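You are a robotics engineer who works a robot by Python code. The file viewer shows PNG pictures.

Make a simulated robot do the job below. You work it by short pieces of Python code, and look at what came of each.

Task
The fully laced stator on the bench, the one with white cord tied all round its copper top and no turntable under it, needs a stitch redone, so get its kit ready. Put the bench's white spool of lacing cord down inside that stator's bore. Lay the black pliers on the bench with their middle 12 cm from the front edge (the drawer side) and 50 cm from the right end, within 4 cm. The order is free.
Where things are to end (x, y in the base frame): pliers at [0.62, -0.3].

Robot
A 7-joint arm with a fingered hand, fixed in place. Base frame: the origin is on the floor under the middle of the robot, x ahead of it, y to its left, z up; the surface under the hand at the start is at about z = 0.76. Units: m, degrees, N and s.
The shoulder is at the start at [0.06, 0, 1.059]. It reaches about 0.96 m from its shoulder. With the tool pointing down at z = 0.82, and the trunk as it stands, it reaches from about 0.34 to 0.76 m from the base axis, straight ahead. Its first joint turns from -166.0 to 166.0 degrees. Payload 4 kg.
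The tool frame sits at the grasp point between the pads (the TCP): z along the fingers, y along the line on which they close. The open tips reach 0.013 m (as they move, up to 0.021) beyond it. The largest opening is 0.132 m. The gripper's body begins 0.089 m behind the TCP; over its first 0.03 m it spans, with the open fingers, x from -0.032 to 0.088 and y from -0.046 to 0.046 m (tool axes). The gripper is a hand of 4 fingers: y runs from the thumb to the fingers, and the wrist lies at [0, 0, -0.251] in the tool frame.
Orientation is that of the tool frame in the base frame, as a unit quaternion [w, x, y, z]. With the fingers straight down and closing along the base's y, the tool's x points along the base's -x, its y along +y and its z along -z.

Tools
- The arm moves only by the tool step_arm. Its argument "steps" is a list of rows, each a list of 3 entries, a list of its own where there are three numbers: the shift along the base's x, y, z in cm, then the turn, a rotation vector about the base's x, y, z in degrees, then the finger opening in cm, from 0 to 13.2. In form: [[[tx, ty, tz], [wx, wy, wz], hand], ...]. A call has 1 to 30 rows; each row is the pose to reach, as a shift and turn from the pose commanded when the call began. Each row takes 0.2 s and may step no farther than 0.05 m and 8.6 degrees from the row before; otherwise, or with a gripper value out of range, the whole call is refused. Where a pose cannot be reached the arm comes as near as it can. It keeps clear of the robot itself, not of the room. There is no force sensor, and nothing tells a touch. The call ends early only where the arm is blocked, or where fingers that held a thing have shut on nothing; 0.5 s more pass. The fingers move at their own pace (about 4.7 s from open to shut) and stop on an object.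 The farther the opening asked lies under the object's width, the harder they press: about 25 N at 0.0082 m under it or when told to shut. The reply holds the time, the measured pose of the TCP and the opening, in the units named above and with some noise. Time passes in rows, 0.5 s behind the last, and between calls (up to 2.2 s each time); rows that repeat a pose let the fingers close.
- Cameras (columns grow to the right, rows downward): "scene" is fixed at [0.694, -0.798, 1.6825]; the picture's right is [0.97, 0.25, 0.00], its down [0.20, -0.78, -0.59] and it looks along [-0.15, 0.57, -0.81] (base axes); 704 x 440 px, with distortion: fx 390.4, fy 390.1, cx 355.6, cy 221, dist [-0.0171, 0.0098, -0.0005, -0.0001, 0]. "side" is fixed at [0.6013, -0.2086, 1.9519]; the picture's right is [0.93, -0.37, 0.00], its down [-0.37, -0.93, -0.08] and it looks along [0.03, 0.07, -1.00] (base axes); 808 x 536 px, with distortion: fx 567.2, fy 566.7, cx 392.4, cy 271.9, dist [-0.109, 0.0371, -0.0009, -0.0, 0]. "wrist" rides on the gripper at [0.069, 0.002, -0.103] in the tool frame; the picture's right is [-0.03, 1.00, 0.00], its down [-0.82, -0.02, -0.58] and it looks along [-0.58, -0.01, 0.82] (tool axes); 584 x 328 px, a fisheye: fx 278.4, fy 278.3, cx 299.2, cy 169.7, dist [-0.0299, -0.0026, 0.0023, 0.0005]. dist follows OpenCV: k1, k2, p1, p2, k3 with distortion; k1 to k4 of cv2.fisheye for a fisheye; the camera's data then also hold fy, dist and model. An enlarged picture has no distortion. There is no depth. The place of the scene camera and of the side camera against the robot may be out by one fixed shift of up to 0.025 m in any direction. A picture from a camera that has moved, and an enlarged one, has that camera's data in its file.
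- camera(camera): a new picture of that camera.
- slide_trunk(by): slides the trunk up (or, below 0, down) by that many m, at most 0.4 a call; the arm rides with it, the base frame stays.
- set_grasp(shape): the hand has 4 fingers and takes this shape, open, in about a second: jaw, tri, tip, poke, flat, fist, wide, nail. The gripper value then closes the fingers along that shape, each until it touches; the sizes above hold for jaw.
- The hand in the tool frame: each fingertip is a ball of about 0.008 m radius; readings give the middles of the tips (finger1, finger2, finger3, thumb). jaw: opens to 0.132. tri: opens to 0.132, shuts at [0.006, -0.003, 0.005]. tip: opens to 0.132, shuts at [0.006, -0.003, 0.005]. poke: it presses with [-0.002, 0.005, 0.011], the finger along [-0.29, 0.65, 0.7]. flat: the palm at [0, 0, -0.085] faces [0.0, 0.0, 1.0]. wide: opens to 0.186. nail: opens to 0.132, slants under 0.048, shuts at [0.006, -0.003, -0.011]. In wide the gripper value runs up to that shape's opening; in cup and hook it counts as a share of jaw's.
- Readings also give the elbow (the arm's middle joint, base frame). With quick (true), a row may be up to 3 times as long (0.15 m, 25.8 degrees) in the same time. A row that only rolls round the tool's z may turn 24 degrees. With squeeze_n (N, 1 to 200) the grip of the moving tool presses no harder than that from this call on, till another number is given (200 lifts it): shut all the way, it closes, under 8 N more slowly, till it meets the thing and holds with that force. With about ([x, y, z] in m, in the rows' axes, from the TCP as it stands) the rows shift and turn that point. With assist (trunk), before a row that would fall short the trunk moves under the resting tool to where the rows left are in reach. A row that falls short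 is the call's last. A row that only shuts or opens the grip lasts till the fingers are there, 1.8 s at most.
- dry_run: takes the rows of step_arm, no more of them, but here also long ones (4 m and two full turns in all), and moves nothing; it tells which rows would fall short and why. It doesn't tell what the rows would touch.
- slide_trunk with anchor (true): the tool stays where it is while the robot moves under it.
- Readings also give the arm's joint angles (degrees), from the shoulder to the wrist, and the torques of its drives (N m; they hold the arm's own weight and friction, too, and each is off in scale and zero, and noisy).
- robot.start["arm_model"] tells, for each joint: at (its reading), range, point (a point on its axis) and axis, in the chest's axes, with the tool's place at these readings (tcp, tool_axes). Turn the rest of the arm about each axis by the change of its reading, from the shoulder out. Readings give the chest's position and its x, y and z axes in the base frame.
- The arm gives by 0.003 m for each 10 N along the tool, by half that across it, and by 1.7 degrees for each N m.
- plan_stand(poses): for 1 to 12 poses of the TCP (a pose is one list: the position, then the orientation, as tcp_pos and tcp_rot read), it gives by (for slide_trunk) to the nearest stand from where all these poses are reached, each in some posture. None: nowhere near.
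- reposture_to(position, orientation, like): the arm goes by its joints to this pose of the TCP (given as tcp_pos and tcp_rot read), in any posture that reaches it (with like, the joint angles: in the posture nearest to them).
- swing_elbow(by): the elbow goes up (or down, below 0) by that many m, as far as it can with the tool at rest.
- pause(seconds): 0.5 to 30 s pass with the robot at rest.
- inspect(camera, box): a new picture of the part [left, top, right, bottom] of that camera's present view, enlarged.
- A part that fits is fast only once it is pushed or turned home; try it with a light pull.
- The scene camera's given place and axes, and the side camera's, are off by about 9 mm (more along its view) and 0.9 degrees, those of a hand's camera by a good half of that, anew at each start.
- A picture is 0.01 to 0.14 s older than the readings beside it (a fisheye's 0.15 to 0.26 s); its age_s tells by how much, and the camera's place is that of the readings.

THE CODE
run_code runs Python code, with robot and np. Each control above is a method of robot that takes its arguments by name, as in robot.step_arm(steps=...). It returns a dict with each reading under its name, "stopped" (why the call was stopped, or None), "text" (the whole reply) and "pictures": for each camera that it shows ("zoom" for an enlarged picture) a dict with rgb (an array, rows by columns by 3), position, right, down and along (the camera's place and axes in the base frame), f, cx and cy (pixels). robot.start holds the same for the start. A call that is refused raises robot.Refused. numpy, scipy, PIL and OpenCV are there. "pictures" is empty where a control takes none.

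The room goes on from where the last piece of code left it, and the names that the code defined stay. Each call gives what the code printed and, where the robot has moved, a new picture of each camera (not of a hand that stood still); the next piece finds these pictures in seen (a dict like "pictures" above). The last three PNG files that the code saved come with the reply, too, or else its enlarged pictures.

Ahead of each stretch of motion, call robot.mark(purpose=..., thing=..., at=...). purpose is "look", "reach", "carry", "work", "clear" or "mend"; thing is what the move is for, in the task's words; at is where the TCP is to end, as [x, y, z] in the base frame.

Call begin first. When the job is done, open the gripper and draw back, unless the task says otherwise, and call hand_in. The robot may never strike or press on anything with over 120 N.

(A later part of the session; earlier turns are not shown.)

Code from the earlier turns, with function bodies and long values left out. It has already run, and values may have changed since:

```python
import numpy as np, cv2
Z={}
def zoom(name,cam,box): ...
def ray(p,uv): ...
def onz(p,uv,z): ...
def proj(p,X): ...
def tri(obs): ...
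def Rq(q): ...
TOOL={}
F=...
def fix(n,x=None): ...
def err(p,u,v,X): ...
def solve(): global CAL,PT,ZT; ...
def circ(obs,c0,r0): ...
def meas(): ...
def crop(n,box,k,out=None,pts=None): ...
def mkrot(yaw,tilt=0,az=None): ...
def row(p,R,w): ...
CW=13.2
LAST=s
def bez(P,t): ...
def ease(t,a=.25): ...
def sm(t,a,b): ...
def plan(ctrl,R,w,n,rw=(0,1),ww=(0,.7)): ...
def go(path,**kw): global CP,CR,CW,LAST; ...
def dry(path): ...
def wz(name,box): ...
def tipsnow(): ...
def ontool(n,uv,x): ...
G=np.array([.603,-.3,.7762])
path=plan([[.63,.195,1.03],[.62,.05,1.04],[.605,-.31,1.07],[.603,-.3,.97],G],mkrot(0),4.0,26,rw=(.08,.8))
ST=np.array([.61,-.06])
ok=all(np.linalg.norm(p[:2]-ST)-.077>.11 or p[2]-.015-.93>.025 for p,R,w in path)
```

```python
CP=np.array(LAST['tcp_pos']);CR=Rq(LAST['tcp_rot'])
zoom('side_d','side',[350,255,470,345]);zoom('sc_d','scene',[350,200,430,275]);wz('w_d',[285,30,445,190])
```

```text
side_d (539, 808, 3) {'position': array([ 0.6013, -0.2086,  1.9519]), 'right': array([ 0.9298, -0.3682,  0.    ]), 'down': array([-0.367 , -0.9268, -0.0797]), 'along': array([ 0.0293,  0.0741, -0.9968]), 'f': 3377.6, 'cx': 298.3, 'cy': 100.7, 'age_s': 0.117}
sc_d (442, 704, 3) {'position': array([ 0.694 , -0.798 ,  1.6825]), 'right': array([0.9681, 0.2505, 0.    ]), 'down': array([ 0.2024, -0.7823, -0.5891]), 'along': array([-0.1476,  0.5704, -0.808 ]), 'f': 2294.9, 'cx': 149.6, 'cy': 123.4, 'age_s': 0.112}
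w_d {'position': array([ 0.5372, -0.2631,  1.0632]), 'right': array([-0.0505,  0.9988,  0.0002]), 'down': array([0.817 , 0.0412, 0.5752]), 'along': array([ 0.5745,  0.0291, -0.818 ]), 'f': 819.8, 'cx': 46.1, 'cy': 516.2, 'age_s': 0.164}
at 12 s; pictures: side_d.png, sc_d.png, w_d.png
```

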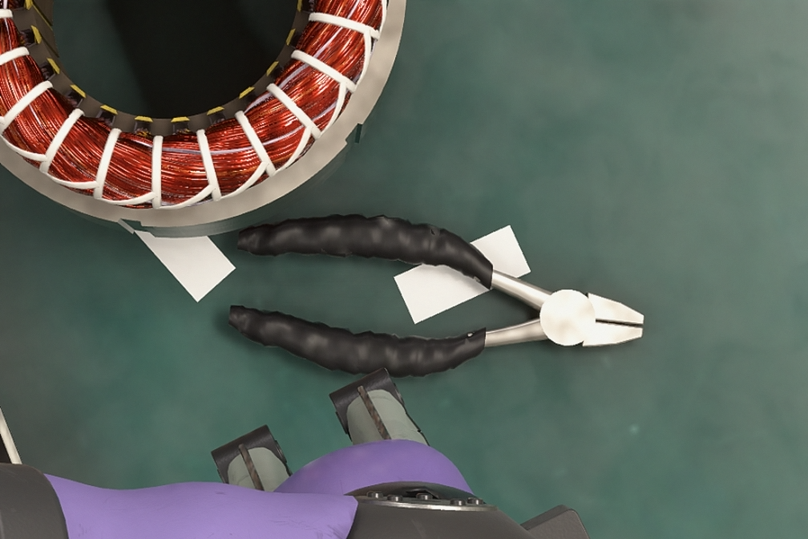

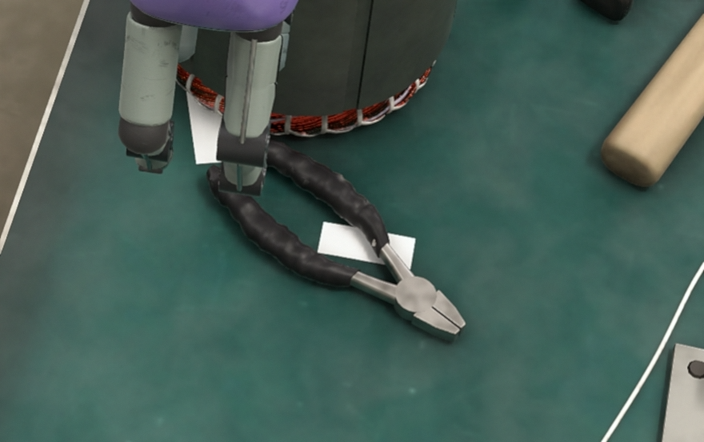

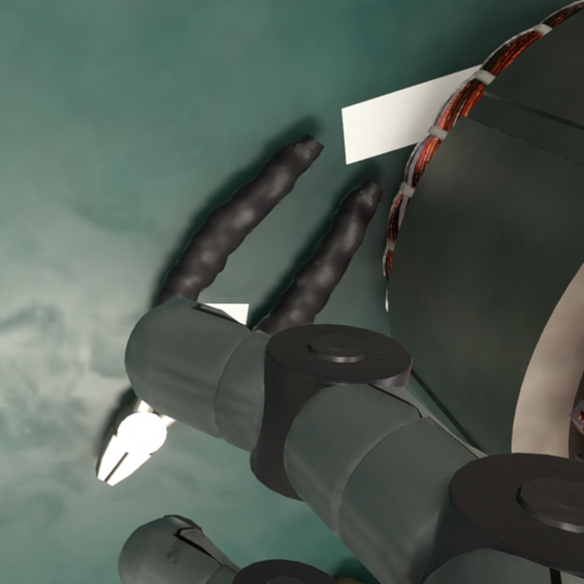

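```python
Z['w_3']=seen['wrist'];TOOL['w_3']=TOOL['w_d']
F['pa1']+= [('w_d',342,108)];F['pa2']+=[('w_d',346,165)]
F['jaw2']=[('side_d',643,326),('sc_d',460,331),('w_d',104,482)]
F['h3']=[('side_d',230,316),('w_d',319,143)];F['h4']=[('side_d',238,240),('w_d',372,186)]
solve();meas()
Q=onz(fix('side_d'),[(230,316),(238,240),(643,326),(568,317)],ZT+.007);print(Q)
H0=(Q[0]+Q[1])/2;A=Q[2]-H0;print(np.linalg.norm(A),np.degrees(np.arctan2(A[1],A[0])),(H0+Q[2])/2);A/=np.linalg.norm(A);N=np.array([-A[1],A[0],0])
E=onz(fix('side_d'),[(300,218),(370,215),(420,222),(460,238),(492,262),(540,290),(568,289),(590,294),(643,315),(300,362),(400,376),(450,368),(484,349),(540,340),(568,346),(643,336)],ZT+.007)-H0
print(np.c_[E@A,E@N])
for xo in(.008,.009,.0075):
  print(xo,ontool('w_2r',[(210,166),(401,303)],.0182+xo),ontool('w_2r',[(150,378)],-.0177+xo),ontool('w_2l',[(405,157)],.0189+xo),ontool('w_2l',[(443,298),(328,421)],-.0188+xo))
zoom('side_st2','side',[310,190,440,320])
a=cv2.cvtColor(Z['side_st']['rgb'],cv2.COLOR_RGB2GRAY)[90:400,220:550].astype(np.float32);b=cv2.cvtColor(Z['side_st2']['rgb'],cv2.COLOR_RGB2GRAY)[90:400,220:550].astype(np.float32)
print('stator shift px',cv2.phaseCorrelate(a,b))
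zoom('sc_h3','scene',[315,150,410,240]);wz('w_3s',[440,40,584,230])
```

```text
cost 14.458910139609868 cal [[-0.0001  0.0088  0.0018]
 [ 0.0004  0.0055 -0.005 ]
 [ 0.0031 -0.0058  0.0004]
 [ 0.0032 -0.0118 -0.0054]
 [-0.0026  0.0087  0.0036]
 [ 0.0018  0.0009 -0.0025]
 [ 0.009   0.0088  0.0065]] ZT 0.7615978969433018 0.0016801874906128699
pivot [0.6728 0.2503 0.7726] [0.0008 0.0011 0.0017] [np.float64(0.4), np.float64(0.4), np.float64(0.2), np.float64(0.2)]
ring [0.7067 0.1874 0.7639] [0.0008 0.0009 0.0015] [np.float64(0.4), np.float64(0.2), np.float64(0.2), np.float64(0.3)]
needle [0.6208 0.3461 0.7613] [0.0009 0.0016 0.0023] [np.float64(0.1), np.float64(0.1), np.float64(0.2)]
h1 [0.594  0.1621 0.7694] [0.0006 0.0007 0.0028] [np.float64(0.2), np.float64(0.4), np.float64(0.2)]
h2 [0.6168 0.1461 0.7688] [0.0007 0.0007 0.0025] [np.float64(0.2), np.float64(0.4), np.float64(0.1)]
sptop [ 0.7198 -0.39    0.9128] [0.0012 0.001  0.0023] [np.float64(0.0), np.float64(0.1)]
b1 [ 0.8313 -0.3884  0.7692] [0.0014 0.0011 0.0021] [np.float64(0.1), np.float64(0.2), np.float64(0.4)]
b2 [ 0.8317 -0.2128  0.7684] [0.0012 0.0011 0.0019] [np.float64(0.1), np.float64(0.1), np.float64(0.0)]
b3 [ 1.0076 -0.2129  0.7689] [0.0017 0.0013 0.0022] [np.float64(0.2), np.float64(0.5), np.float64(0.3)]
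b4 [ 1.0078 -0.3888  0.7684] [0.002  0.0014 0.0032] [np.float64(0.0), np.float64(0.0)]
cord [ 0.8589 -0.0731  0.7625] [0.0012 0.0011 0.0019] [np.float64(0.5), np.float64(0.2), np.float64(0.1)]
pa1 [ 0.5793 -0.155   0.7619] [0.0007 0.0008 0.0017] [np.float64(0.5), np.float64(0.5), np.float64(0.5)]
pa2 [ 0.5962 -0.149   0.7619] [0.0007 0.0009 0.0017] [np.float64(0.2), np.float64(0.5), np.float64(0.3)]
pa3 [ 0.6476 -0.1717  0.7619] [0.001  0.001  0.0018] [np.float64(0.1), np.float64(0.1)]
pa4 [0.935  0.2848 0.7618] [0.0015 0.0016 0.0017] [np.float64(0.4), np.float64(1.2), np.float64(0.1)]
sd [0.9947 0.2442 0.7641] [0.0018 0.0017 0.0024] [np.float64(0.6), np.float64(0.4), np.float64(0.6)]
probe [ 0.7139 -0.627   0.773 ] [0.0015 0.0015 0.0029] [np.float64(0.3), np.float64(0.3), np.float64(0.2)]
spk [ 0.6053 -0.5969  0.762 ] [0.0014 0.0014 0.0018] [np.float64(0.4), np.float64(0.4)]
estop [ 0.0625 -0.0933  0.2647] [0.005  0.0031 0.0113] [np.float64(1.4), np.float64(1.0), np.float64(2.4)]
sl1 [0.6489 0.2478 0.763 ] [0.001  0.0014 0.0028] [np.float64(0.4), np.float64(0.3), np.float64(0.2)]
sl2 [0.6542 0.2264 0.7631] [0.0008 0.0011 0.0018] [np.float64(0.2), np.float64(0.3), np.float64(0.1), np.float64(0.1)]
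jaw [0.6885 0.2724 0.7715] [0.0009 0.0012 0.0017] [np.float64(0.3), np.float64(0.6), np.float64(0.2), np.float64(0.0)]
jaw2 [ 0.722  -0.2212  0.7709] [0.001  0.0008 0.0018] [np.float64(0.2), np.float64(0.7), np.float64(0.7)]
h3 [ 0.5883 -0.1636  0.7723] [0.0008 0.0009 0.0033] [np.float64(0.3), np.float64(0.3)]
h4 [ 0.6013 -0.14    0.766 ] [0.0008 0.001  0.0029] [np.float64(0.3), np.float64(0.3)]
[np.float64(1.6), np.float64(1.1), np.float64(0.9), np.float64(1.1), np.float64(0.2), np.float64(0.2), np.float64(0.7), np.float64(0.6), np.float64(0.5), np.float64(0.4), np.float64(0.7), np.float64(0.8), np.float64(0.5)]
spool shoulder (array([ 0.7198, -0.3901,  0.9004,  0.0242]), np.float64(0.0011247938575605597))
spool tube (array([ 0.7198, -0.3902,  0.9127,  0.012 ]), np.float64(0.00017696335261397668))
spool base (array([ 0.7195, -0.3903,  0.7641,  0.0258]), np.float64(0.00022316213078350106))
stator core top outer (array([ 0.6102, -0.0601,  0.8836,  0.0772]), np.float64(0.0013519545627997398))
stator bore (array([ 0.6098, -0.06  ,  0.8869,  0.0429]), np.float64(0.0017816709132334949))
stator copper outer (array([ 0.611 , -0.0608,  0.915 ,  0.0713]), np.float64(0.0017161775711539012))
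pliers [[0.6884 0.273  0.7696]
 [0.6728 0.2518 0.7696]
 [0.5939 0.1618 0.7696]
 [0.617  0.1457 0.7696]
 [0.6018 0.1966 0.7696]
 [0.618  0.2197 0.7696]
 [0.6355 0.2335 0.7696]
 [0.6689 0.2041 0.7696]
 [0.6597 0.1831 0.7696]
 [0.6425 0.1629 0.7696]
 [0.5934 0.1753 0.7696]]
sleeve [[0.649  0.2472 0.7636]
 [0.6543 0.2261 0.7636]]
ring [[0.6934 0.1934 0.7636]
 [0.7002 0.2697 0.7636]
 [0.7255 0.1436 0.7636]]
powder [[ 0.6193 -0.4168  0.7616]
 [ 0.5812 -0.4016  0.7616]
 [ 0.6608 -0.4334  0.7616]
 [ 0.638  -0.3712  0.7616]]
[[ 0.5885 -0.1637  0.7686]
 [ 0.601  -0.1399  0.7686]
 [ 0.722  -0.2212  0.7686]
 [ 0.6988 -0.2084  0.7686]]
0.14494331453647052 -28.584746373555134 [ 0.6584 -0.1865  0.7686]
[[ 0.0206  0.0237]
 [ 0.0451  0.0276]
 [ 0.0629  0.0272]
 [ 0.0775  0.0233]
 [ 0.0897  0.0162]
 [ 0.1076  0.0084]
 [ 0.1173  0.0098]
 [ 0.1252  0.009 ]
 [ 0.1445  0.0038]
 [ 0.0265 -0.0266]
 [ 0.062  -0.0274]
 [ 0.0792 -0.0226]
 [ 0.0903 -0.0145]
 [ 0.1095 -0.0091]
 [ 0.1195 -0.0101]
 [ 0.1453 -0.0035]]
0.008 [[ 0.0262  0.0481 -0.0107]
 [ 0.0262  0.0555 -0.0439]] [[-0.0097  0.0451 -0.0133]] [[ 0.0269 -0.0404 -0.0153]] [[-0.0108 -0.0459 -0.0112]
 [-0.0108 -0.0543 -0.0441]]
0.009 [[ 0.0272  0.0472 -0.0129]
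 [ 0.0272  0.0544 -0.0453]] [[-0.0087  0.0447 -0.0144]] [[ 0.0279 -0.0392 -0.0175]] [[-0.0098 -0.0452 -0.0123]
 [-0.0098 -0.0534 -0.0449]]
0.0075 [[ 0.0257  0.0486 -0.0096]
 [ 0.0257  0.0561 -0.0432]] [[-0.0102  0.0454 -0.0127]] [[ 0.0264 -0.0411 -0.0143]] [[-0.0113 -0.0463 -0.0106]
 [-0.0113 -0.0547 -0.0438]]
side_st2 (539, 808, 3) {'position': array([ 0.6013, -0.2086,  1.9519]), 'right': array([ 0.9298, -0.3682,  0.    ]), 'down': array([-0.367 , -0.9268, -0.0797]), 'along': array([ 0.0293,  0.0741, -0.9968]), 'f': 2338.9, 'cx': 476.1, 'cy': 339.3, 'age_s': 0.117}
stator shift px ((0.015636678326956144, -0.028117109227594028), 0.9949305750264061)
sc_h3 (442, 704, 3) {'position': array([ 0.694 , -0.798 ,  1.6825]), 'right': array([0.9681, 0.2505, 0.    ]), 'down': array([ 0.2024, -0.7823, -0.5891]), 'along': array([-0.1476,  0.5704, -0.808 ]), 'f': 1912.0, 'cx': 318.1, 'cy': 348.2, 'age_s': 0.112}
w_3s {'position': array([ 0.5372, -0.2631,  1.0632]), 'right': array([-0.0505,  0.9988,  0.0002]), 'down': array([0.817 , 0.0412, 0.5752]), 'along': array([ 0.5745,  0.0291, -0.818 ]), 'f': 230.4, 'cx': 89.7, 'cy': 494.0, 'age_s': 0.164}
at 12 s; pictures: side_st2.png, sc_h3.png, w_3s.png
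```

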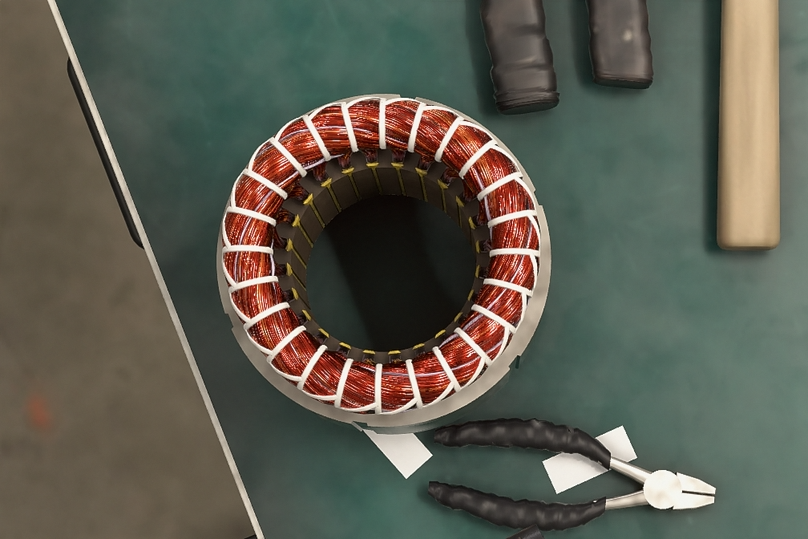

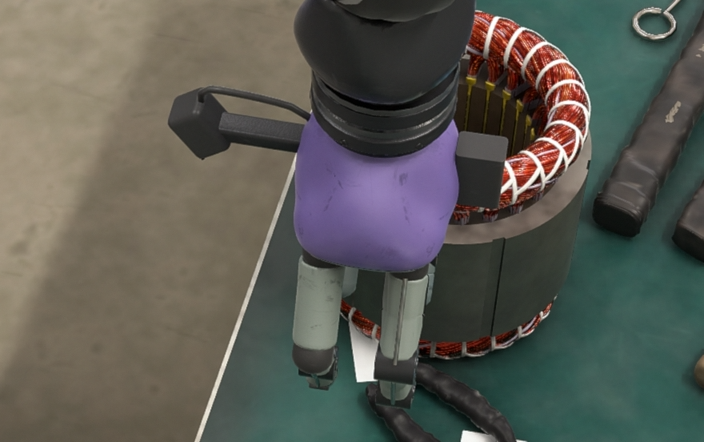

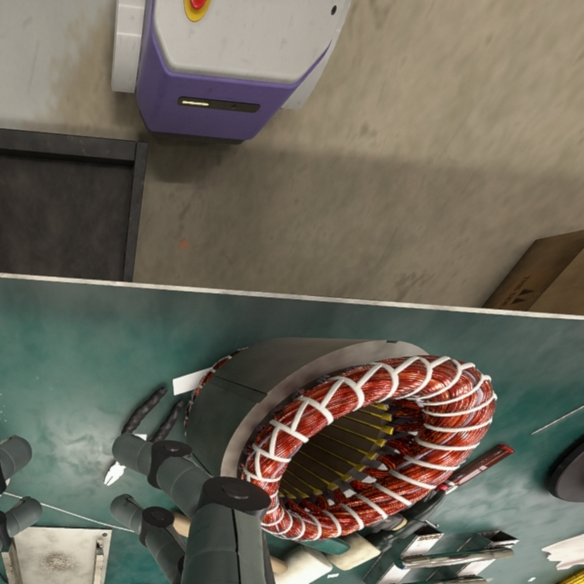

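```python
def handpts(w):
    yt=w/200+.008;yd=np.interp(yt,[.008,.029,.033,.042,.074],[.029,.045,.0475,.052,.068]);yp=np.interp(yt,[.008,.033,.074],[.049,.055,.056])
    L=[]
    for sx in(1,-1):
        for sy in(1,-1):
            J=np.array([[.018*sx,yt*sy,.005,.008],[.018*sx,yd*sy,-.013,.010],[.018*sx,yp*sy,-.044,.012],[.018*sx,.036*sy,-.089,.012]])
            for a,b in zip(J,J[1:]): L+=[a+(b-a)*t for t in np.linspace(0,1,6)]
            for z in(-.089,-.105,-.12,-.138): L.append([.033*sx,.046*sy,z,0])
    for x in np.linspace(.04,.088,5):
        for y in(-.015,.015):
            for z in(-.089,-.11,-.135): L.append([x,y,z,0])
    for y in(-.017,.017):
        for z in(-.11,-.15): L.append([-.06,y,z,0])
    return np.array(L)
SP=np.array([.7197,-.3902])
def clear(p,R,w,c,r,top):
    H=handpts(w);X=p+R.apply(H[:,:3]);dr=np.linalg.norm(X[:,:2]-c,axis=1)-r;dz=X[:,2]-top
    return (np.where((dr>0)&(dz>0),np.hypot(dr,dz),np.maximum(dr,dz))-H[:,3]).min()
G=H0+.095*A;G[2]=.7745;print(G)
path=plan([[.665,-.24,.93],[G[0]+.003,G[1]-.003,.88],[G[0],G[1],.84],G],mkrot(-22.5),6.2,13,rw=(.1,.85))
for q in path: print(q[0],round(clear(*q,ST,.0775,.928),3),round(clear(*q,SP,.026,.914),3))
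if min(clear(*q,ST,.0775,.928) for q in path)>.009 and dry(path):
    robot.mark(purpose='mend',thing='black pliers',at=list(G))
    go(path)
```

```text
[ 0.6782 -0.1973  0.7745]
[ 0.608  -0.2595  0.9589] 0.078 0.105
[ 0.6168 -0.256   0.9539] 0.073 0.099
[ 0.6303 -0.2494  0.9443] 0.062 0.091
[ 0.6453 -0.2397  0.93  ] 0.048 0.086
[ 0.6577 -0.2293  0.9134] 0.035 0.085
[ 0.6669 -0.2192  0.8947] 0.025 0.087
[ 0.6731 -0.2104  0.8742] 0.019 0.091
[ 0.6766 -0.2038  0.8522] 0.018 0.097
[ 0.678  -0.1998  0.8295] 0.018 0.101
[ 0.6783 -0.1979  0.8066] 0.013 0.104
[ 0.6782 -0.1974  0.7888] 0.013 0.105
[ 0.6782 -0.1973  0.7781] 0.013 0.105
[ 0.6782 -0.1973  0.7745] 0.013 0.105
every row is in reach
fingertips at the last pose, as now bent (base frame): [[0.672, -0.164, 0.77], [0.705, -0.178, 0.77], [0.684, -0.229, 0.77], [0.65, -0.215, 0.77]]
time_s: 14.8
tcp_pos: [0.6779, -0.1964, 0.7743]
tcp_rot: [0.001, 0.193, 0.981, 0.0]
width: 0.0615
shape: jaw
fingertips: [[0.0176, 0.0386, 0.0047], [-0.0185, 0.0375, 0.0052], [-0.0173, -0.0383, 0.0044], [0.0181, -0.0388, 0.0047]]
joint angles: [15.8, 65.7, -3.8, 58.0, 4.0, 56.4, -87.3]
joint torques: [0.33, -22.88, 0.06, -5.39, 0.1, 0.07, -0.05]
elbow: [0.3979, -0.0979, 1.1757]
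joints allow a turn about the tool's z of: [280.0, -100.0]
trunk travel left (down, up): [-0.504, 0.086]
chest position: [0.0007, 0.0, 1.0585]
chest axes: [[1.0, 0.0, -0.0002], [0.0, 1.0, 0.0], [0.0002, 0.0, 1.0]]
stopped None cmd [ 0.6782 -0.1973  0.7745] err [-0.0003  0.0009 -0.0002] [-0.0224 -0.1124  0.2398]
at 15 s; pictures: scene, wrist, side
```

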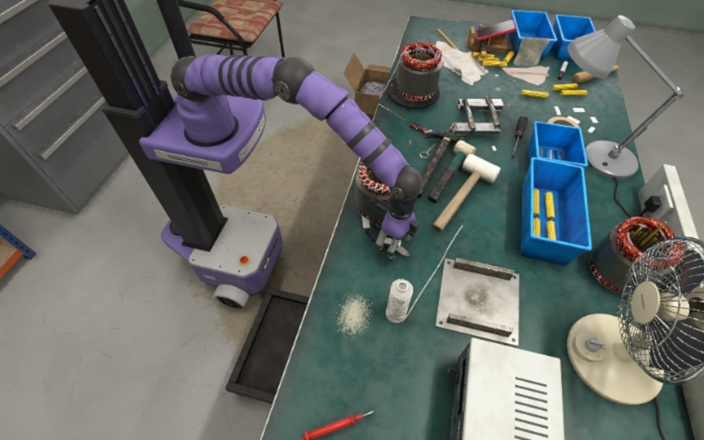

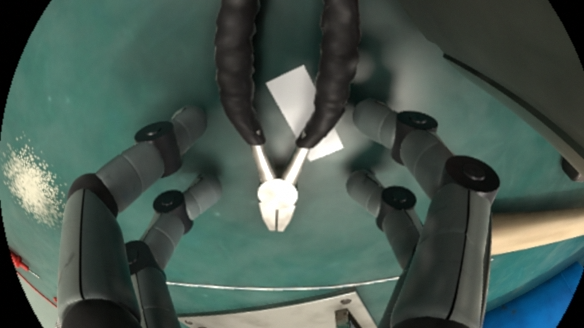

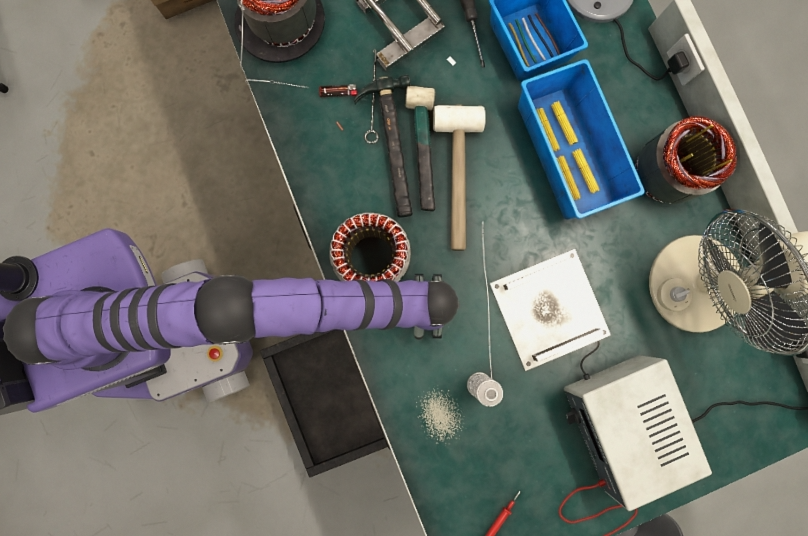

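```python
Z['w_4']=seen['wrist'];TOOL['w_4']=(np.array(LAST['tcp_pos']),Rq(LAST['tcp_rot']))
wz('w_4a',[230,50,370,190])
go([(CP,CR,0.0)],squeeze_n=22)
```

```text
w_4a {'position': array([ 0.6151, -0.1683,  0.8769]), 'right': array([ 0.4036,  0.915 , -0.0044]), 'down': array([ 0.7471, -0.3268,  0.5787]), 'along': array([ 0.528 , -0.2369, -0.8156]), 'f': 1054.2, 'cx': 288.5, 'cy': 502.3, 'age_s': 0.171}
time_s: 17.9
tcp_pos: [0.6763, -0.1954, 0.7747]
tcp_rot: [0.0, 0.194, 0.981, -0.001]
width: 0.0355
shape: jaw
fingertips: [[0.0177, 0.0318, 0.0049], [-0.0173, 0.0101, 0.0047], [-0.0178, -0.0175, 0.0044], [0.0181, -0.0279, 0.0047]]
joint angles: [15.8, 65.7, -3.9, 57.9, 4.0, 56.5, -87.2]
joint torques: [0.3, -23.2, -0.55, -6.08, -0.16, 0.05, 0.04]
elbow: [0.3968, -0.0994, 1.1755]
joints allow a turn about the tool's z of: [280.0, -100.0]
trunk travel left (down, up): [-0.504, 0.086]
chest position: [0.0008, 0.0, 1.0585]
chest axes: [[1.0, 0.0, -0.0003], [0.0, 1.0, 0.0], [0.0003, 0.0, 1.0]]
stopped None cmd [ 0.6782 -0.1973  0.7745] err [-0.0019  0.0019  0.0002] [-0.1124  0.0224  0.1273]
at 18 s; pictures: scene, wrist, side, w_4a.png
```

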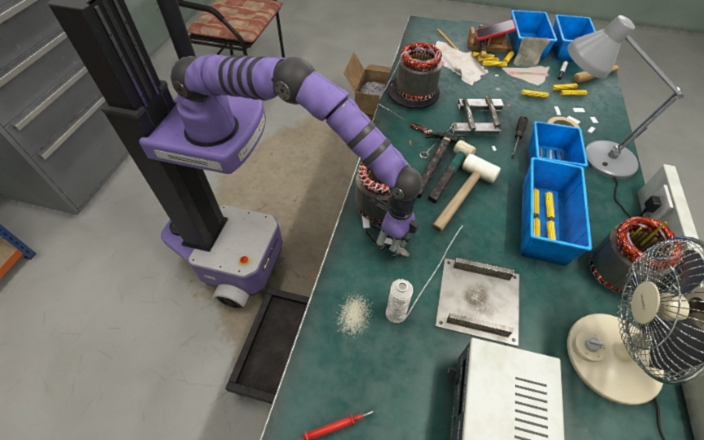

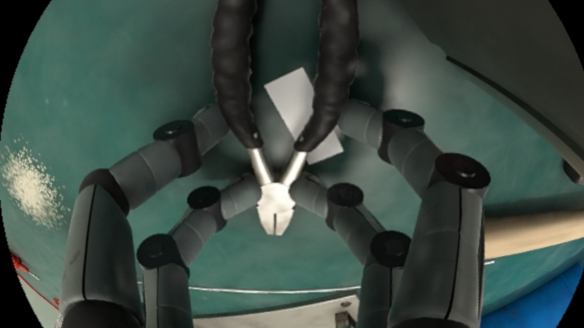

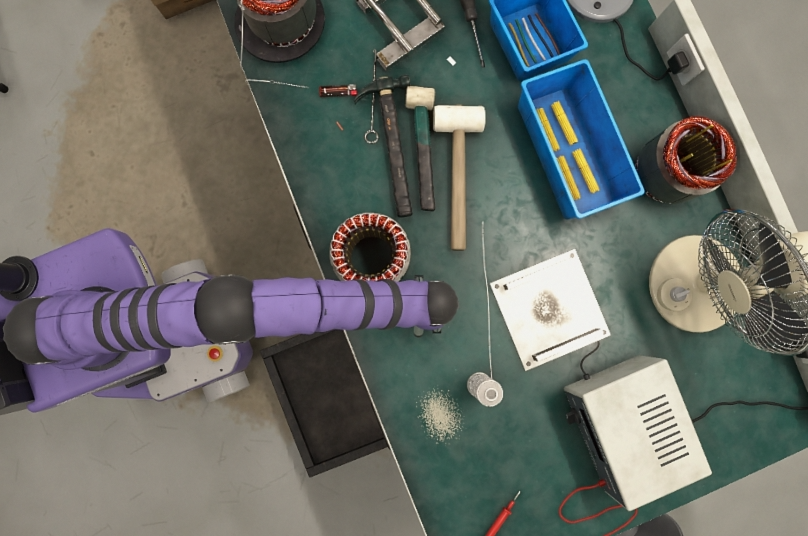

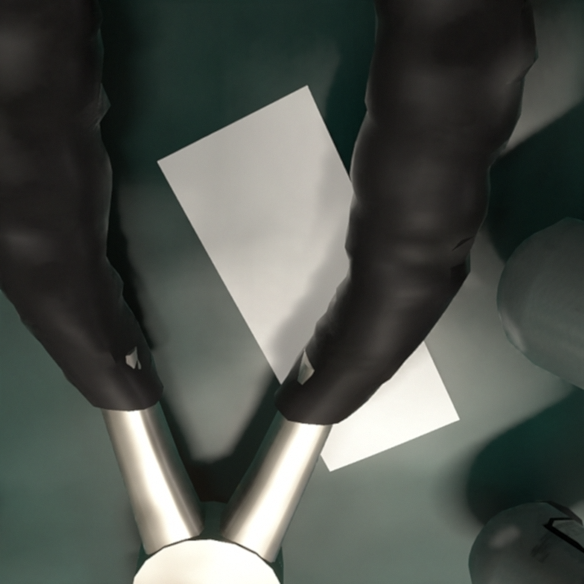

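```python
R=mkrot(-15);G=np.array([.62,-.3,0])-R.apply([.0225,.002,0])+[.001,-.001,0];G[2]=.7747;print(G)
path=plan([CP+[0,-.005,.022],G+[0,.005,.022],G],R,0.0,11,rw=(.15,.9))
c1=min(clear(q[0],q[1],4.5,ST,.0775,.928) for q in path);c2=min(clear(q[0],q[1],7,SP,.026,.914) for q in path);print(c1,c2)
if c1>.009 and c2>.012 and dry(path):
    robot.mark(purpose='carry',thing='black pliers',at=list(G))
    go(path)
```

```text
[ 0.6422 -0.3088  0.7747]
0.013619265435523983 0.02897563805834878
every row is in reach
fingertips at the last pose, as now bent (base frame): [[0.632, -0.272, 0.77], [0.662, -0.303, 0.771], [0.655, -0.329, 0.771], [0.617, -0.33, 0.771]]
time_s: 20.6
tcp_pos: [0.6424, -0.3077, 0.7748]
tcp_rot: [0.0, 0.131, 0.991, 0.0]
width: 0.0355
shape: jaw
fingertips: [[0.0171, 0.0298, 0.0035], [-0.0173, 0.0101, 0.0047], [-0.0178, -0.0175, 0.0044], [0.0181, -0.0279, 0.0047]]
joint angles: [27.3, 67.7, -1.4, 53.5, 1.5, 58.8, -103.5]
joint torques: [-0.4, -24.47, -0.36, -7.25, -0.07, 0.04, 0.07]
elbow: [0.3765, -0.1644, 1.1653]
joints allow a turn about the tool's z of: [300.0, -80.0]
trunk travel left (down, up): [-0.504, 0.086]
chest position: [0.0008, -0.0001, 1.0585]
chest axes: [[1.0, 0.0, -0.0003], [0.0, 1.0, 0.0001], [0.0003, -0.0001, 1.0]]
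stopped None cmd [ 0.6422 -0.3088  0.7747] err [0.0002 0.0011 0.0001] [ 0.      0.     -0.0605]
at 21 s; pictures: scene, wrist, side
```

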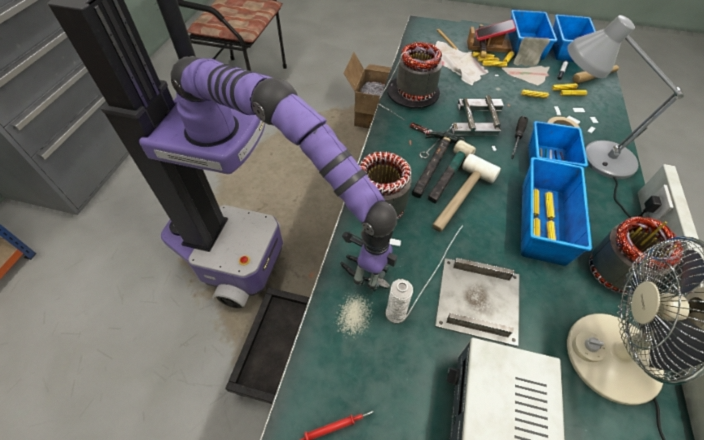

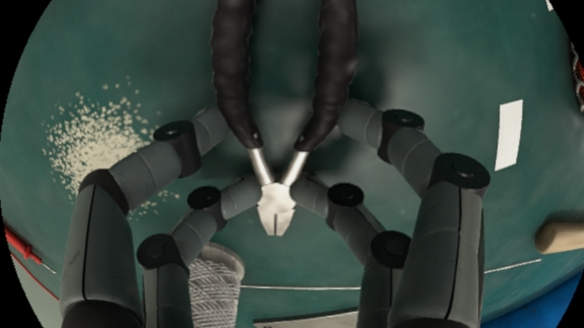

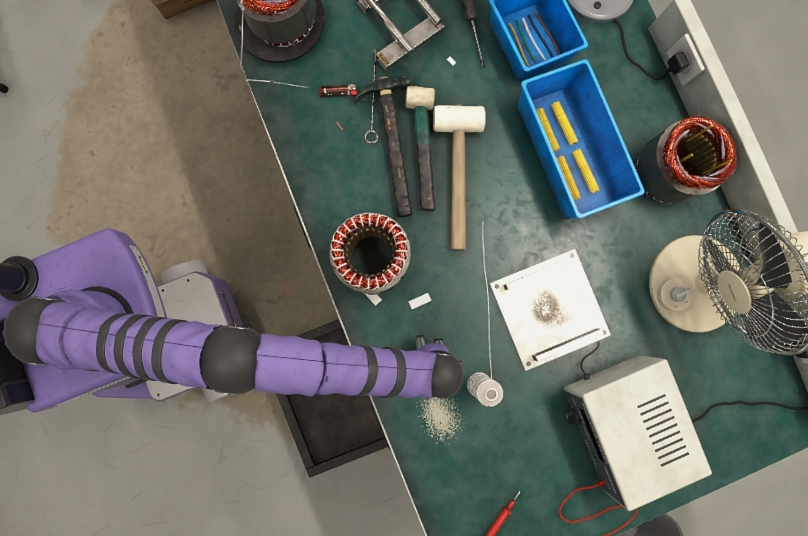

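```python
AZ=np.degrees(np.arctan2(SP[1],SP[0]-.06));U=np.array([np.cos(np.radians(AZ)),np.sin(np.radians(AZ)),0])
for t in(14,14.5,15,15.5,16):
    R=mkrot(AZ,t);GS=np.r_[SP,.889]-R.apply([0,0,.005]);PRE=GS-.018*U+[0,0,.036]
    print(t,robot.dry_run(steps=[row(PRE,R,6.6),row(GS,R,6.6)])['text'].split('\n')[0])
TILT=15.5;RS=mkrot(AZ,TILT);GS=np.r_[SP,.889]-RS.apply([0,0,.005]);PRE=GS-.018*U+[0,0,.038]
cw=CW;CW=6.6
path=plan([CP+[0,0,.1],CP+[-.005,0,.19],PRE+[-.035,.035,.035],PRE],RS,6.6,14,rw=(.3,.92));CW=cw
for q in path: print(q[0],round(clear(*q,SP,.0255,.914),3))
if min(clear(*q,SP,.0255,.914) for q in path)>.008 and dry(path):
    robot.mark(purpose='clear',thing='black pliers',at=list(CP))
    go([(CP,CR,6.6)])
    robot.mark(purpose='reach',thing='white spool of lacing cord',at=list(GS))
    go(path)
```

```text
14 every row is in reach
14.5 every row is in reach
15 every row is in reach
15.5 every row is in reach
16 every row is in reach
[ 0.6422 -0.3088  0.7781] 0.029
[ 0.6422 -0.3088  0.7882] 0.029
[ 0.6421 -0.3088  0.805 ] 0.029
[ 0.642  -0.3091  0.8277] 0.038
[ 0.6422 -0.3099  0.8512] 0.041
[ 0.6429 -0.3114  0.8747] 0.044
[ 0.6447 -0.3142  0.898 ] 0.044
[ 0.6483 -0.3194  0.9207] 0.041
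[ 0.656  -0.3291  0.9406] 0.04
[ 0.6696 -0.345   0.9501] 0.036
[ 0.6846 -0.3613  0.9463] 0.028
[ 0.6951 -0.3723  0.9391] 0.021
[ 0.7011 -0.3784  0.9337] 0.017
[ 0.7031 -0.3804  0.9318] 0.016
every row is in reach
fingertips at the last pose, as now bent (base frame): [[0.704, -0.344, 0.924], [0.723, -0.38, 0.933], [0.71, -0.403, 0.933], [0.674, -0.395, 0.924]]
time_s: 22.2
tcp_pos: [0.6425, -0.3076, 0.7753]
tcp_rot: [0.0, 0.131, 0.991, 0.0]
width: 0.066
shape: jaw
fingertips: [[0.0177, 0.0412, 0.0041], [-0.017, 0.0414, 0.0047], [-0.0178, -0.0417, 0.0052], [0.019, -0.041, 0.0053]]
joint angles: [27.3, 67.7, -1.4, 53.4, 1.5, 59.0, -103.5]
joint torques: [0.1, -23.32, -0.17, -6.2, -0.02, 0.01, 0.04]
elbow: [0.3765, -0.1644, 1.1653]
joints allow a turn about the tool's z of: [300.0, -80.0]
trunk travel left (down, up): [-0.504, 0.086]
chest position: [0.0007, 0.0, 1.0585]
chest axes: [[1.0, 0.0, -0.0002], [0.0, 1.0, 0.0], [0.0002, 0.0, 1.0]]
stopped None cmd [ 0.6422 -0.3088  0.7747] err [0.0003 0.0012 0.0006] [ 0.      0.     -0.0605]
time_s: 25.3
tcp_pos: [0.7023, -0.3792, 0.9321]
tcp_rot: [0.129, 0.263, 0.956, -0.035]
width: 0.0659
shape: jaw
fingertips: [[0.0177, 0.0412, 0.0041], [-0.017, 0.0414, 0.0047], [-0.018, -0.0411, 0.0054], [0.019, -0.041, 0.0053]]
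joint angles: [28.9, 63.4, -5.8, 36.1, 5.9, 65.2, -91.8]
joint torques: [-0.31, -24.49, -0.19, -6.93, -0.06, -0.42, 0.07]
elbow: [0.3619, -0.1695, 1.1894]
joints allow a turn about the tool's z of: [270.0, -90.0]
trunk travel left (down, up): [-0.504, 0.086]
chest position: [0.0008, 0.0, 1.0588]
chest axes: [[1.0, 0.0, -0.0003], [0.0, 1.0, 0.0], [0.0003, 0.0, 1.0]]
stopped None cmd [ 0.7031 -0.3804  0.9318] err [-0.0008  0.0012  0.0003] [ 0.1199  0.0973 -0.1529]
at 25 s; pictures: scene, wrist, side
```

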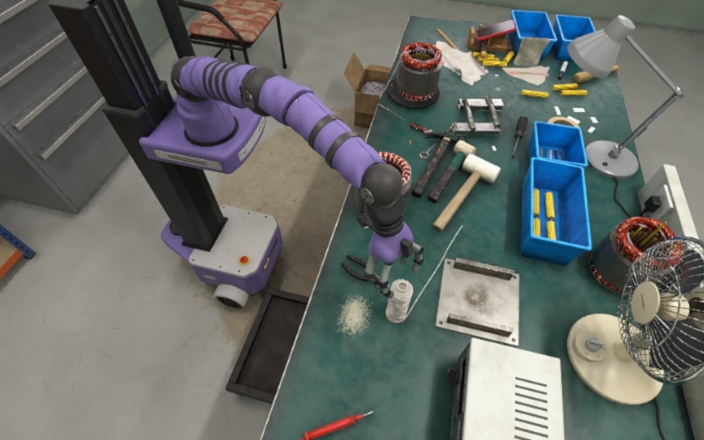

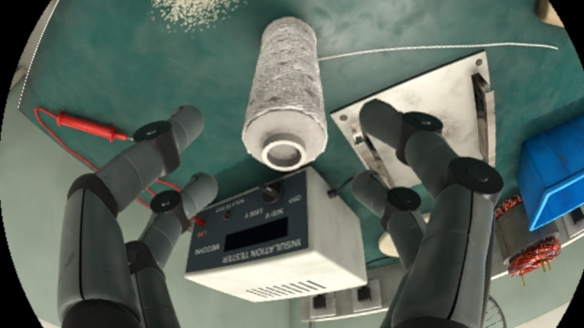

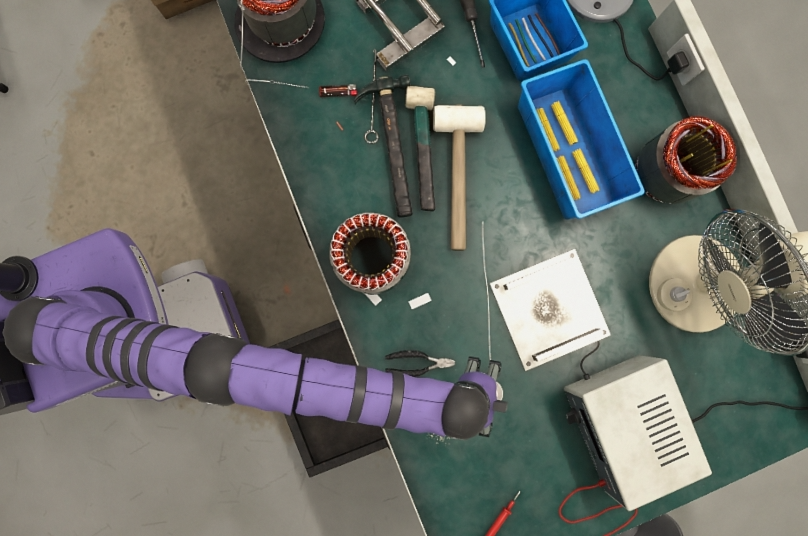

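```python
Z['w_5']=seen['wrist'];TOOL['w_5']=(np.array(LAST['tcp_pos']),Rq(LAST['tcp_rot']))
wz('w_5a',[230,90,340,190]);wz('w_5b',[320,20,570,140])
zoom('side_p2','side',[370,320,520,445])
```

```text
w_5a {'position': array([ 0.6228, -0.3294,  1.012 ]), 'right': array([0.5311, 0.8472, 0.0093]), 'down': array([ 0.5323, -0.3421,  0.7743]), 'along': array([ 0.6592, -0.4064, -0.6327]), 'f': 1409.2, 'cx': 369.4, 'cy': 452.1, 'age_s': 0.182}
w_5b {'position': array([ 0.6228, -0.3294,  1.012 ]), 'right': array([0.5311, 0.8472, 0.0093]), 'down': array([ 0.5323, -0.3421,  0.7743]), 'along': array([ 0.6592, -0.4064, -0.6327]), 'f': 282.3, 'cx': -21.4, 'cy': 605.1, 'age_s': 0.182}
side_p2 (539, 808, 3) {'position': array([ 0.6013, -0.2086,  1.9519]), 'right': array([ 0.9298, -0.3682,  0.    ]), 'down': array([-0.367 , -0.9268, -0.0797]), 'along': array([ 0.0293,  0.0741, -0.9968]), 'f': 2389.1, 'cx': 178.5, 'cy': -203.3, 'age_s': 0.103}
at 25 s; pictures: w_5a.png, w_5b.png, side_p2.png
```

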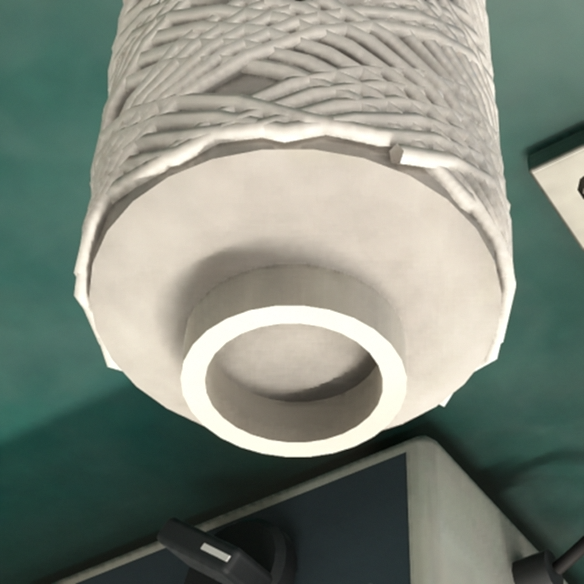

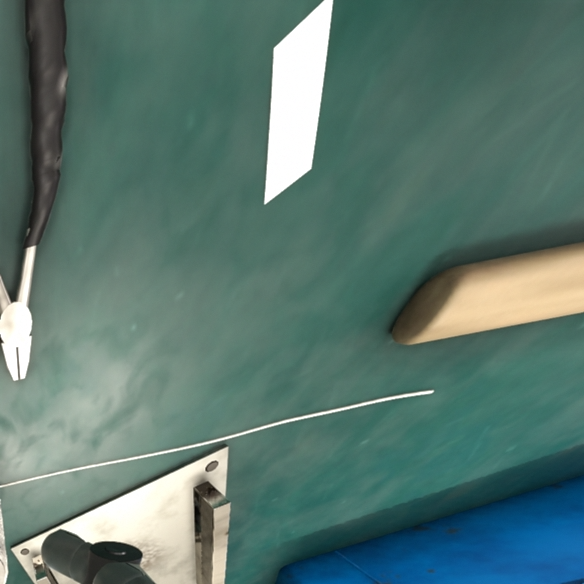

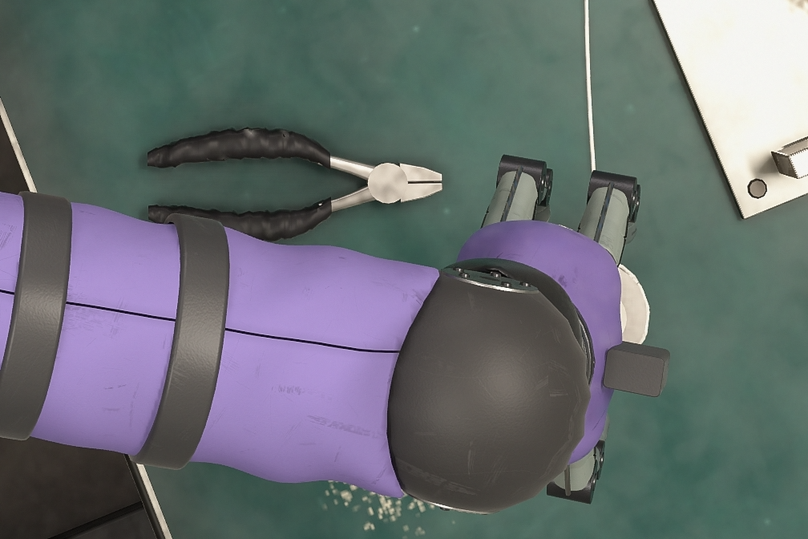

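```python
F['cord'].append(('w_5b',433,392));F['b2'].append(('w_5b',211,466));F['b1'].append(('w_5b',25,551))
F['pa3']+=[('w_4a',307,85)]
F['pa5']=[('side_st',556,492),('w_4a',157,161),('w_5b',274,48),('sc_d',318,251)]
F['pa6']=[('side_st',637,460),('w_4a',331,471),('w_5b',264,205),('sc_d',411,270)]
F['pa7']=[('side_st',624,427),('w_4a',459,419),('w_5b',312,168),('sc_d',416,239)]
F['jaw3']=[('side_p2',442,182),('w_5b',19,379)]
solve();meas()
tube=[(181,378),(293,306),(408,385),(295,457),(210,330),(380,335),(210,428),(380,433)]
cap=[(90,290),(120,215),(200,162),(295,149),(400,170),(470,222),(501,300),(480,368),(110,360),(160,405),(420,415)]
print('tube',circ([('w_5a',tube),('side_sp',[(476,322),(438,361),(400,322),(438,284)]),('sc_sp',[(312,178),(339,154),(366,180),(339,203)])],[.718,-.387,.9],.012))
print('cap',circ([('w_5a',cap),('sc_sp2',[(250+u/4,40+v/4) for u,v in[(137,370),(200,545),(330,640),(450,664),(600,625),(700,530),(735,420),(430,120),(230,178),(660,225)]])],[.718,-.387,.9],.023))
Q=onz(fix('side_p2'),[(148,158),(149,213),(442,182)],ZT+.007);print('pliers mid',((Q[0]+Q[1])/2+Q[2])/2)
for t in(13,13.5,14,14.5):
    R=mkrot(AZ,t);g=np.r_[SP,.889]-R.apply([0,0,.005])
    print(t,robot.dry_run(steps=[row(g,R,6.6)])['text'].split('\n')[0])
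def torus_clear(p,R,w,c=np.array([.6103,-.0603])):
    H=handpts(w);X=p+R.apply(H[:,:3]);return (np.hypot(np.linalg.norm(X[:,:2]-c,axis=1)-.06,X[:,2]-.915)-.012-H[:,3]).min()
def box_clear(p,R,w,ri=.045,c=np.array([.6103,-.0603])):
    H=handpts(w);X=p+R.apply(H[:,:3]);r=np.linalg.norm(X[:,:2]-c,axis=1);dr=np.maximum(ri-r,r-.075);dz=X[:,2]-.927
    return (np.where((dr>0)&(dz>0),np.hypot(dr,dz),np.maximum(dr,dz))-H[:,3]).min()
for t in(0,7,14):
  R=mkrot(0,t)
  for du in(0,.004,.008,.012):
    o=[]
    for f in(torus_clear,box_clear):
      for w in(3.6,4.4):
        z=.96
        while f(np.array([.6103+du,-.0603,z])-R.apply([0,0,.005]),R,w)>0 and z>.88:z-=.0005
        o.append(round(z,4))
    print(t,du,o)
```

```text
cost 22.857756492784358 cal [[-0.0003  0.0093  0.0018]
 [ 0.0013  0.0055 -0.0047]
 [ 0.0035 -0.0065  0.    ]
 [ 0.0046 -0.0112 -0.0053]
 [-0.0036  0.0088  0.0038]
 [ 0.0003  0.0034 -0.0032]
 [ 0.0094  0.0082  0.0054]] ZT 0.7596796101038503 0.0013677161311401146
pivot [0.6729 0.2514 0.7716] [0.0007 0.001  0.0017] [np.float64(0.5), np.float64(0.4), np.float64(0.1), np.float64(0.3)]
ring [0.7068 0.1884 0.763 ] [0.0008 0.0007 0.0014] [np.float64(0.5), np.float64(0.1), np.float64(0.4), np.float64(0.4)]
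needle [0.6208 0.3475 0.7603] [0.0008 0.0015 0.0023] [np.float64(0.2), np.float64(0.1), np.float64(0.2)]
h1 [0.594  0.1629 0.7688] [0.0005 0.0006 0.0028] [np.float64(0.1), np.float64(0.2), np.float64(0.1)]
h2 [0.6168 0.1469 0.7684] [0.0007 0.0006 0.0025] [np.float64(0.2), np.float64(0.5), np.float64(0.2)]
sptop [ 0.7202 -0.3894  0.9101] [0.001  0.0008 0.0021] [np.float64(0.1), np.float64(0.1)]
b1 [ 0.8317 -0.3875  0.7663] [0.0011 0.0008 0.0017] [np.float64(0.1), np.float64(0.2), np.float64(0.8), np.float64(1.6)]
b2 [ 0.8321 -0.2119  0.766 ] [0.001  0.0008 0.0016] [np.float64(0.1), np.float64(0.1), np.float64(0.3), np.float64(0.8)]
b3 [ 1.0083 -0.2119  0.7664] [0.0014 0.001  0.002 ] [np.float64(0.1), np.float64(0.4), np.float64(0.2)]
b4 [ 1.0086 -0.388   0.7654] [0.0017 0.0012 0.003 ] [np.float64(0.0), np.float64(0.0)]
cord [ 0.8593 -0.0721  0.7605] [0.001  0.001  0.0016] [np.float64(0.6), np.float64(0.2), np.float64(0.2), np.float64(0.1)]
pa1 [ 0.5796 -0.1539  0.76  ] [0.0006 0.0007 0.0015] [np.float64(0.4), np.float64(0.3), np.float64(0.3)]
pa2 [ 0.5965 -0.1479  0.76  ] [0.0006 0.0007 0.0015] [np.float64(0.3), np.float64(0.3), np.float64(0.3)]
pa3 [ 0.6475 -0.1711  0.76  ] [0.0006 0.0005 0.0014] [np.float64(0.5), np.float64(0.3), np.float64(0.2)]
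pa4 [0.9355 0.2864 0.7599] [0.0013 0.0013 0.0015] [np.float64(0.4), np.float64(0.9), np.float64(0.0)]
sd [0.9951 0.2457 0.7623] [0.0017 0.0015 0.0024] [np.float64(0.7), np.float64(0.5), np.float64(0.6)]
probe [ 0.7142 -0.6267  0.7698] [0.0012 0.0013 0.0026] [np.float64(0.2), np.float64(0.2), np.float64(0.8)]
spk [ 0.6055 -0.5965  0.76  ] [0.0011 0.0012 0.0015] [np.float64(0.2), np.float64(0.2)]
estop [ 0.0619 -0.0921  0.2637] [0.0049 0.003  0.0112] [np.float64(1.9), np.float64(1.2), np.float64(3.6)]
sl1 [0.649  0.2491 0.7617] [0.0009 0.0014 0.0028] [np.float64(0.4), np.float64(0.3), np.float64(0.1)]
sl2 [0.6543 0.2275 0.762 ] [0.0007 0.0009 0.0018] [np.float64(0.1), np.float64(0.5), np.float64(0.3), np.float64(0.2)]
jaw [0.6886 0.2736 0.7705] [0.0008 0.0011 0.0016] [np.float64(0.3), np.float64(0.7), np.float64(0.3), np.float64(0.1)]
jaw2 [ 0.7224 -0.2204  0.7695] [0.0008 0.0007 0.0017] [np.float64(0.5), np.float64(1.1), np.float64(1.0)]
h3 [ 0.5886 -0.1627  0.7713] [0.0006 0.0008 0.003 ] [np.float64(0.2), np.float64(0.2)]
h4 [ 0.6015 -0.139   0.7652] [0.0006 0.0008 0.0027] [np.float64(0.4), np.float64(0.5)]
pa5 [ 0.6482 -0.1889  0.7599] [0.0005 0.0005 0.0014] [np.float64(0.4), np.float64(0.1), np.float64(1.2), np.float64(0.3)]
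pa6 [ 0.6934 -0.1875  0.7585] [0.0007 0.0005 0.0013] [np.float64(1.3), np.float64(0.3), np.float64(0.9), np.float64(0.6)]
pa7 [ 0.6927 -0.1696  0.7585] [0.0007 0.0005 0.0013] [np.float64(1.1), np.float64(0.3), np.float64(0.9), np.float64(0.7)]
jaw3 [ 0.6885 -0.3259  0.774 ] [0.0013 0.001  0.0073] [np.float64(0.0), np.float64(0.1)]
[np.float64(1.3), np.float64(0.7), np.float64(0.3), np.float64(0.7), np.float64(0.5), np.float64(0.6), np.float64(0.5), np.float64(0.6), np.float64(0.5), np.float64(0.5), np.float64(0.6), np.float64(1.2), np.float64(1.2)]
spool shoulder (array([ 0.7201, -0.3894,  0.8977,  0.0242]), np.float64(0.0011316837308107397))
spool tube (array([ 0.7201, -0.3895,  0.9101,  0.012 ]), np.float64(0.00019186929517291812))
spool base (array([ 0.7198, -0.3895,  0.7612,  0.0258]), np.float64(0.00026400752053357124))
stator core top outer (array([ 0.6104, -0.0594,  0.882 ,  0.0772]), np.float64(0.001532659226911967))
stator bore (array([ 0.61  , -0.0592,  0.8857,  0.0429]), np.float64(0.001537130501224282))
stator copper outer (array([ 0.6111, -0.06  ,  0.9138,  0.0713]), np.float64(0.0015570074313464577))
pliers [[0.6885 0.2745 0.7677]
 [0.6729 0.2533 0.7677]
 [0.594  0.1632 0.7677]
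 [0.617  0.147  0.7677]
 [0.6018 0.198  0.7677]
 [0.6181 0.2212 0.7677]
 [0.6356 0.235  0.7677]
 [0.6691 0.2056 0.7677]
 [0.6598 0.1845 0.7677]
 [0.6426 0.1643 0.7677]
 [0.5935 0.1767 0.7677]]
sleeve [[0.6491 0.2487 0.7617]
 [0.6544 0.2276 0.7617]]
ring [[0.6935 0.1948 0.7617]
 [0.7004 0.2712 0.7617]
 [0.7257 0.145  0.7617]]
powder [[ 0.6196 -0.4159  0.7597]
 [ 0.5814 -0.4007  0.7597]
 [ 0.661  -0.4325  0.7597]
 [ 0.6383 -0.3703  0.7597]]
tube (array([ 0.7206, -0.3889,  0.9095,  0.0119]), np.float64(0.0008639241881358041))
cap (array([ 0.7206, -0.3887,  0.8986,  0.0227]), np.float64(0.0007215173071334138))
pliers mid [ 0.6213 -0.3006  0.7667]
13 would fall short: row 1 (row 1: the arm is stretched; short by 0.012 m and 1.0 degrees; no clear posture reaches the last pose from here; it does with the tool turned by [-8.0, -13.0, 0.0] degrees about the base axes; with assist the robot looks for a place from which the rows are in reach)
13.5 would fall short: row 1 (row 1: the arm is stretched; short by 0.01 m and 0.0 degrees; no clear posture reaches the last pose from here; it does with the tool turned by [-8.0, -13.0, 0.0] degrees about the base axes; with assist the robot looks for a place from which the rows are in reach)
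14 would fall short: row 1 (row 1: the arm is stretched; short by 0.007 m and 0.0 degrees; the last pose is in reach with the trunk moved by 0.05 m; with assist the robot looks for a place from which the rows are in reach)
14.5 every row is in reach
0 0 [0.914, 0.917, 0.924, 0.9275]
0 0.004 [0.916, 0.919, 0.9265, 0.9295]
0 0.008 [0.9185, 0.9215, 0.929, 0.9325]
0 0.012 [0.9215, 0.9245, 0.9325, 0.9345]
7 0 [0.917, 0.92, 0.9265, 0.93]
7 0.004 [0.9155, 0.9185, 0.9255, 0.9285]
7 0.008 [0.9155, 0.9185, 0.9265, 0.9305]
7 0.012 [0.9185, 0.922, 0.9305, 0.932]
14 0 [0.9205, 0.923, 0.9295, 0.932]
14 0.004 [0.919, 0.9215, 0.928, 0.931]
14 0.008 [0.9175, 0.92, 0.9265, 0.9295]
14 0.012 [0.9165, 0.919, 0.928, 0.93]
at 25 s; pictures: scene, wrist, side
```

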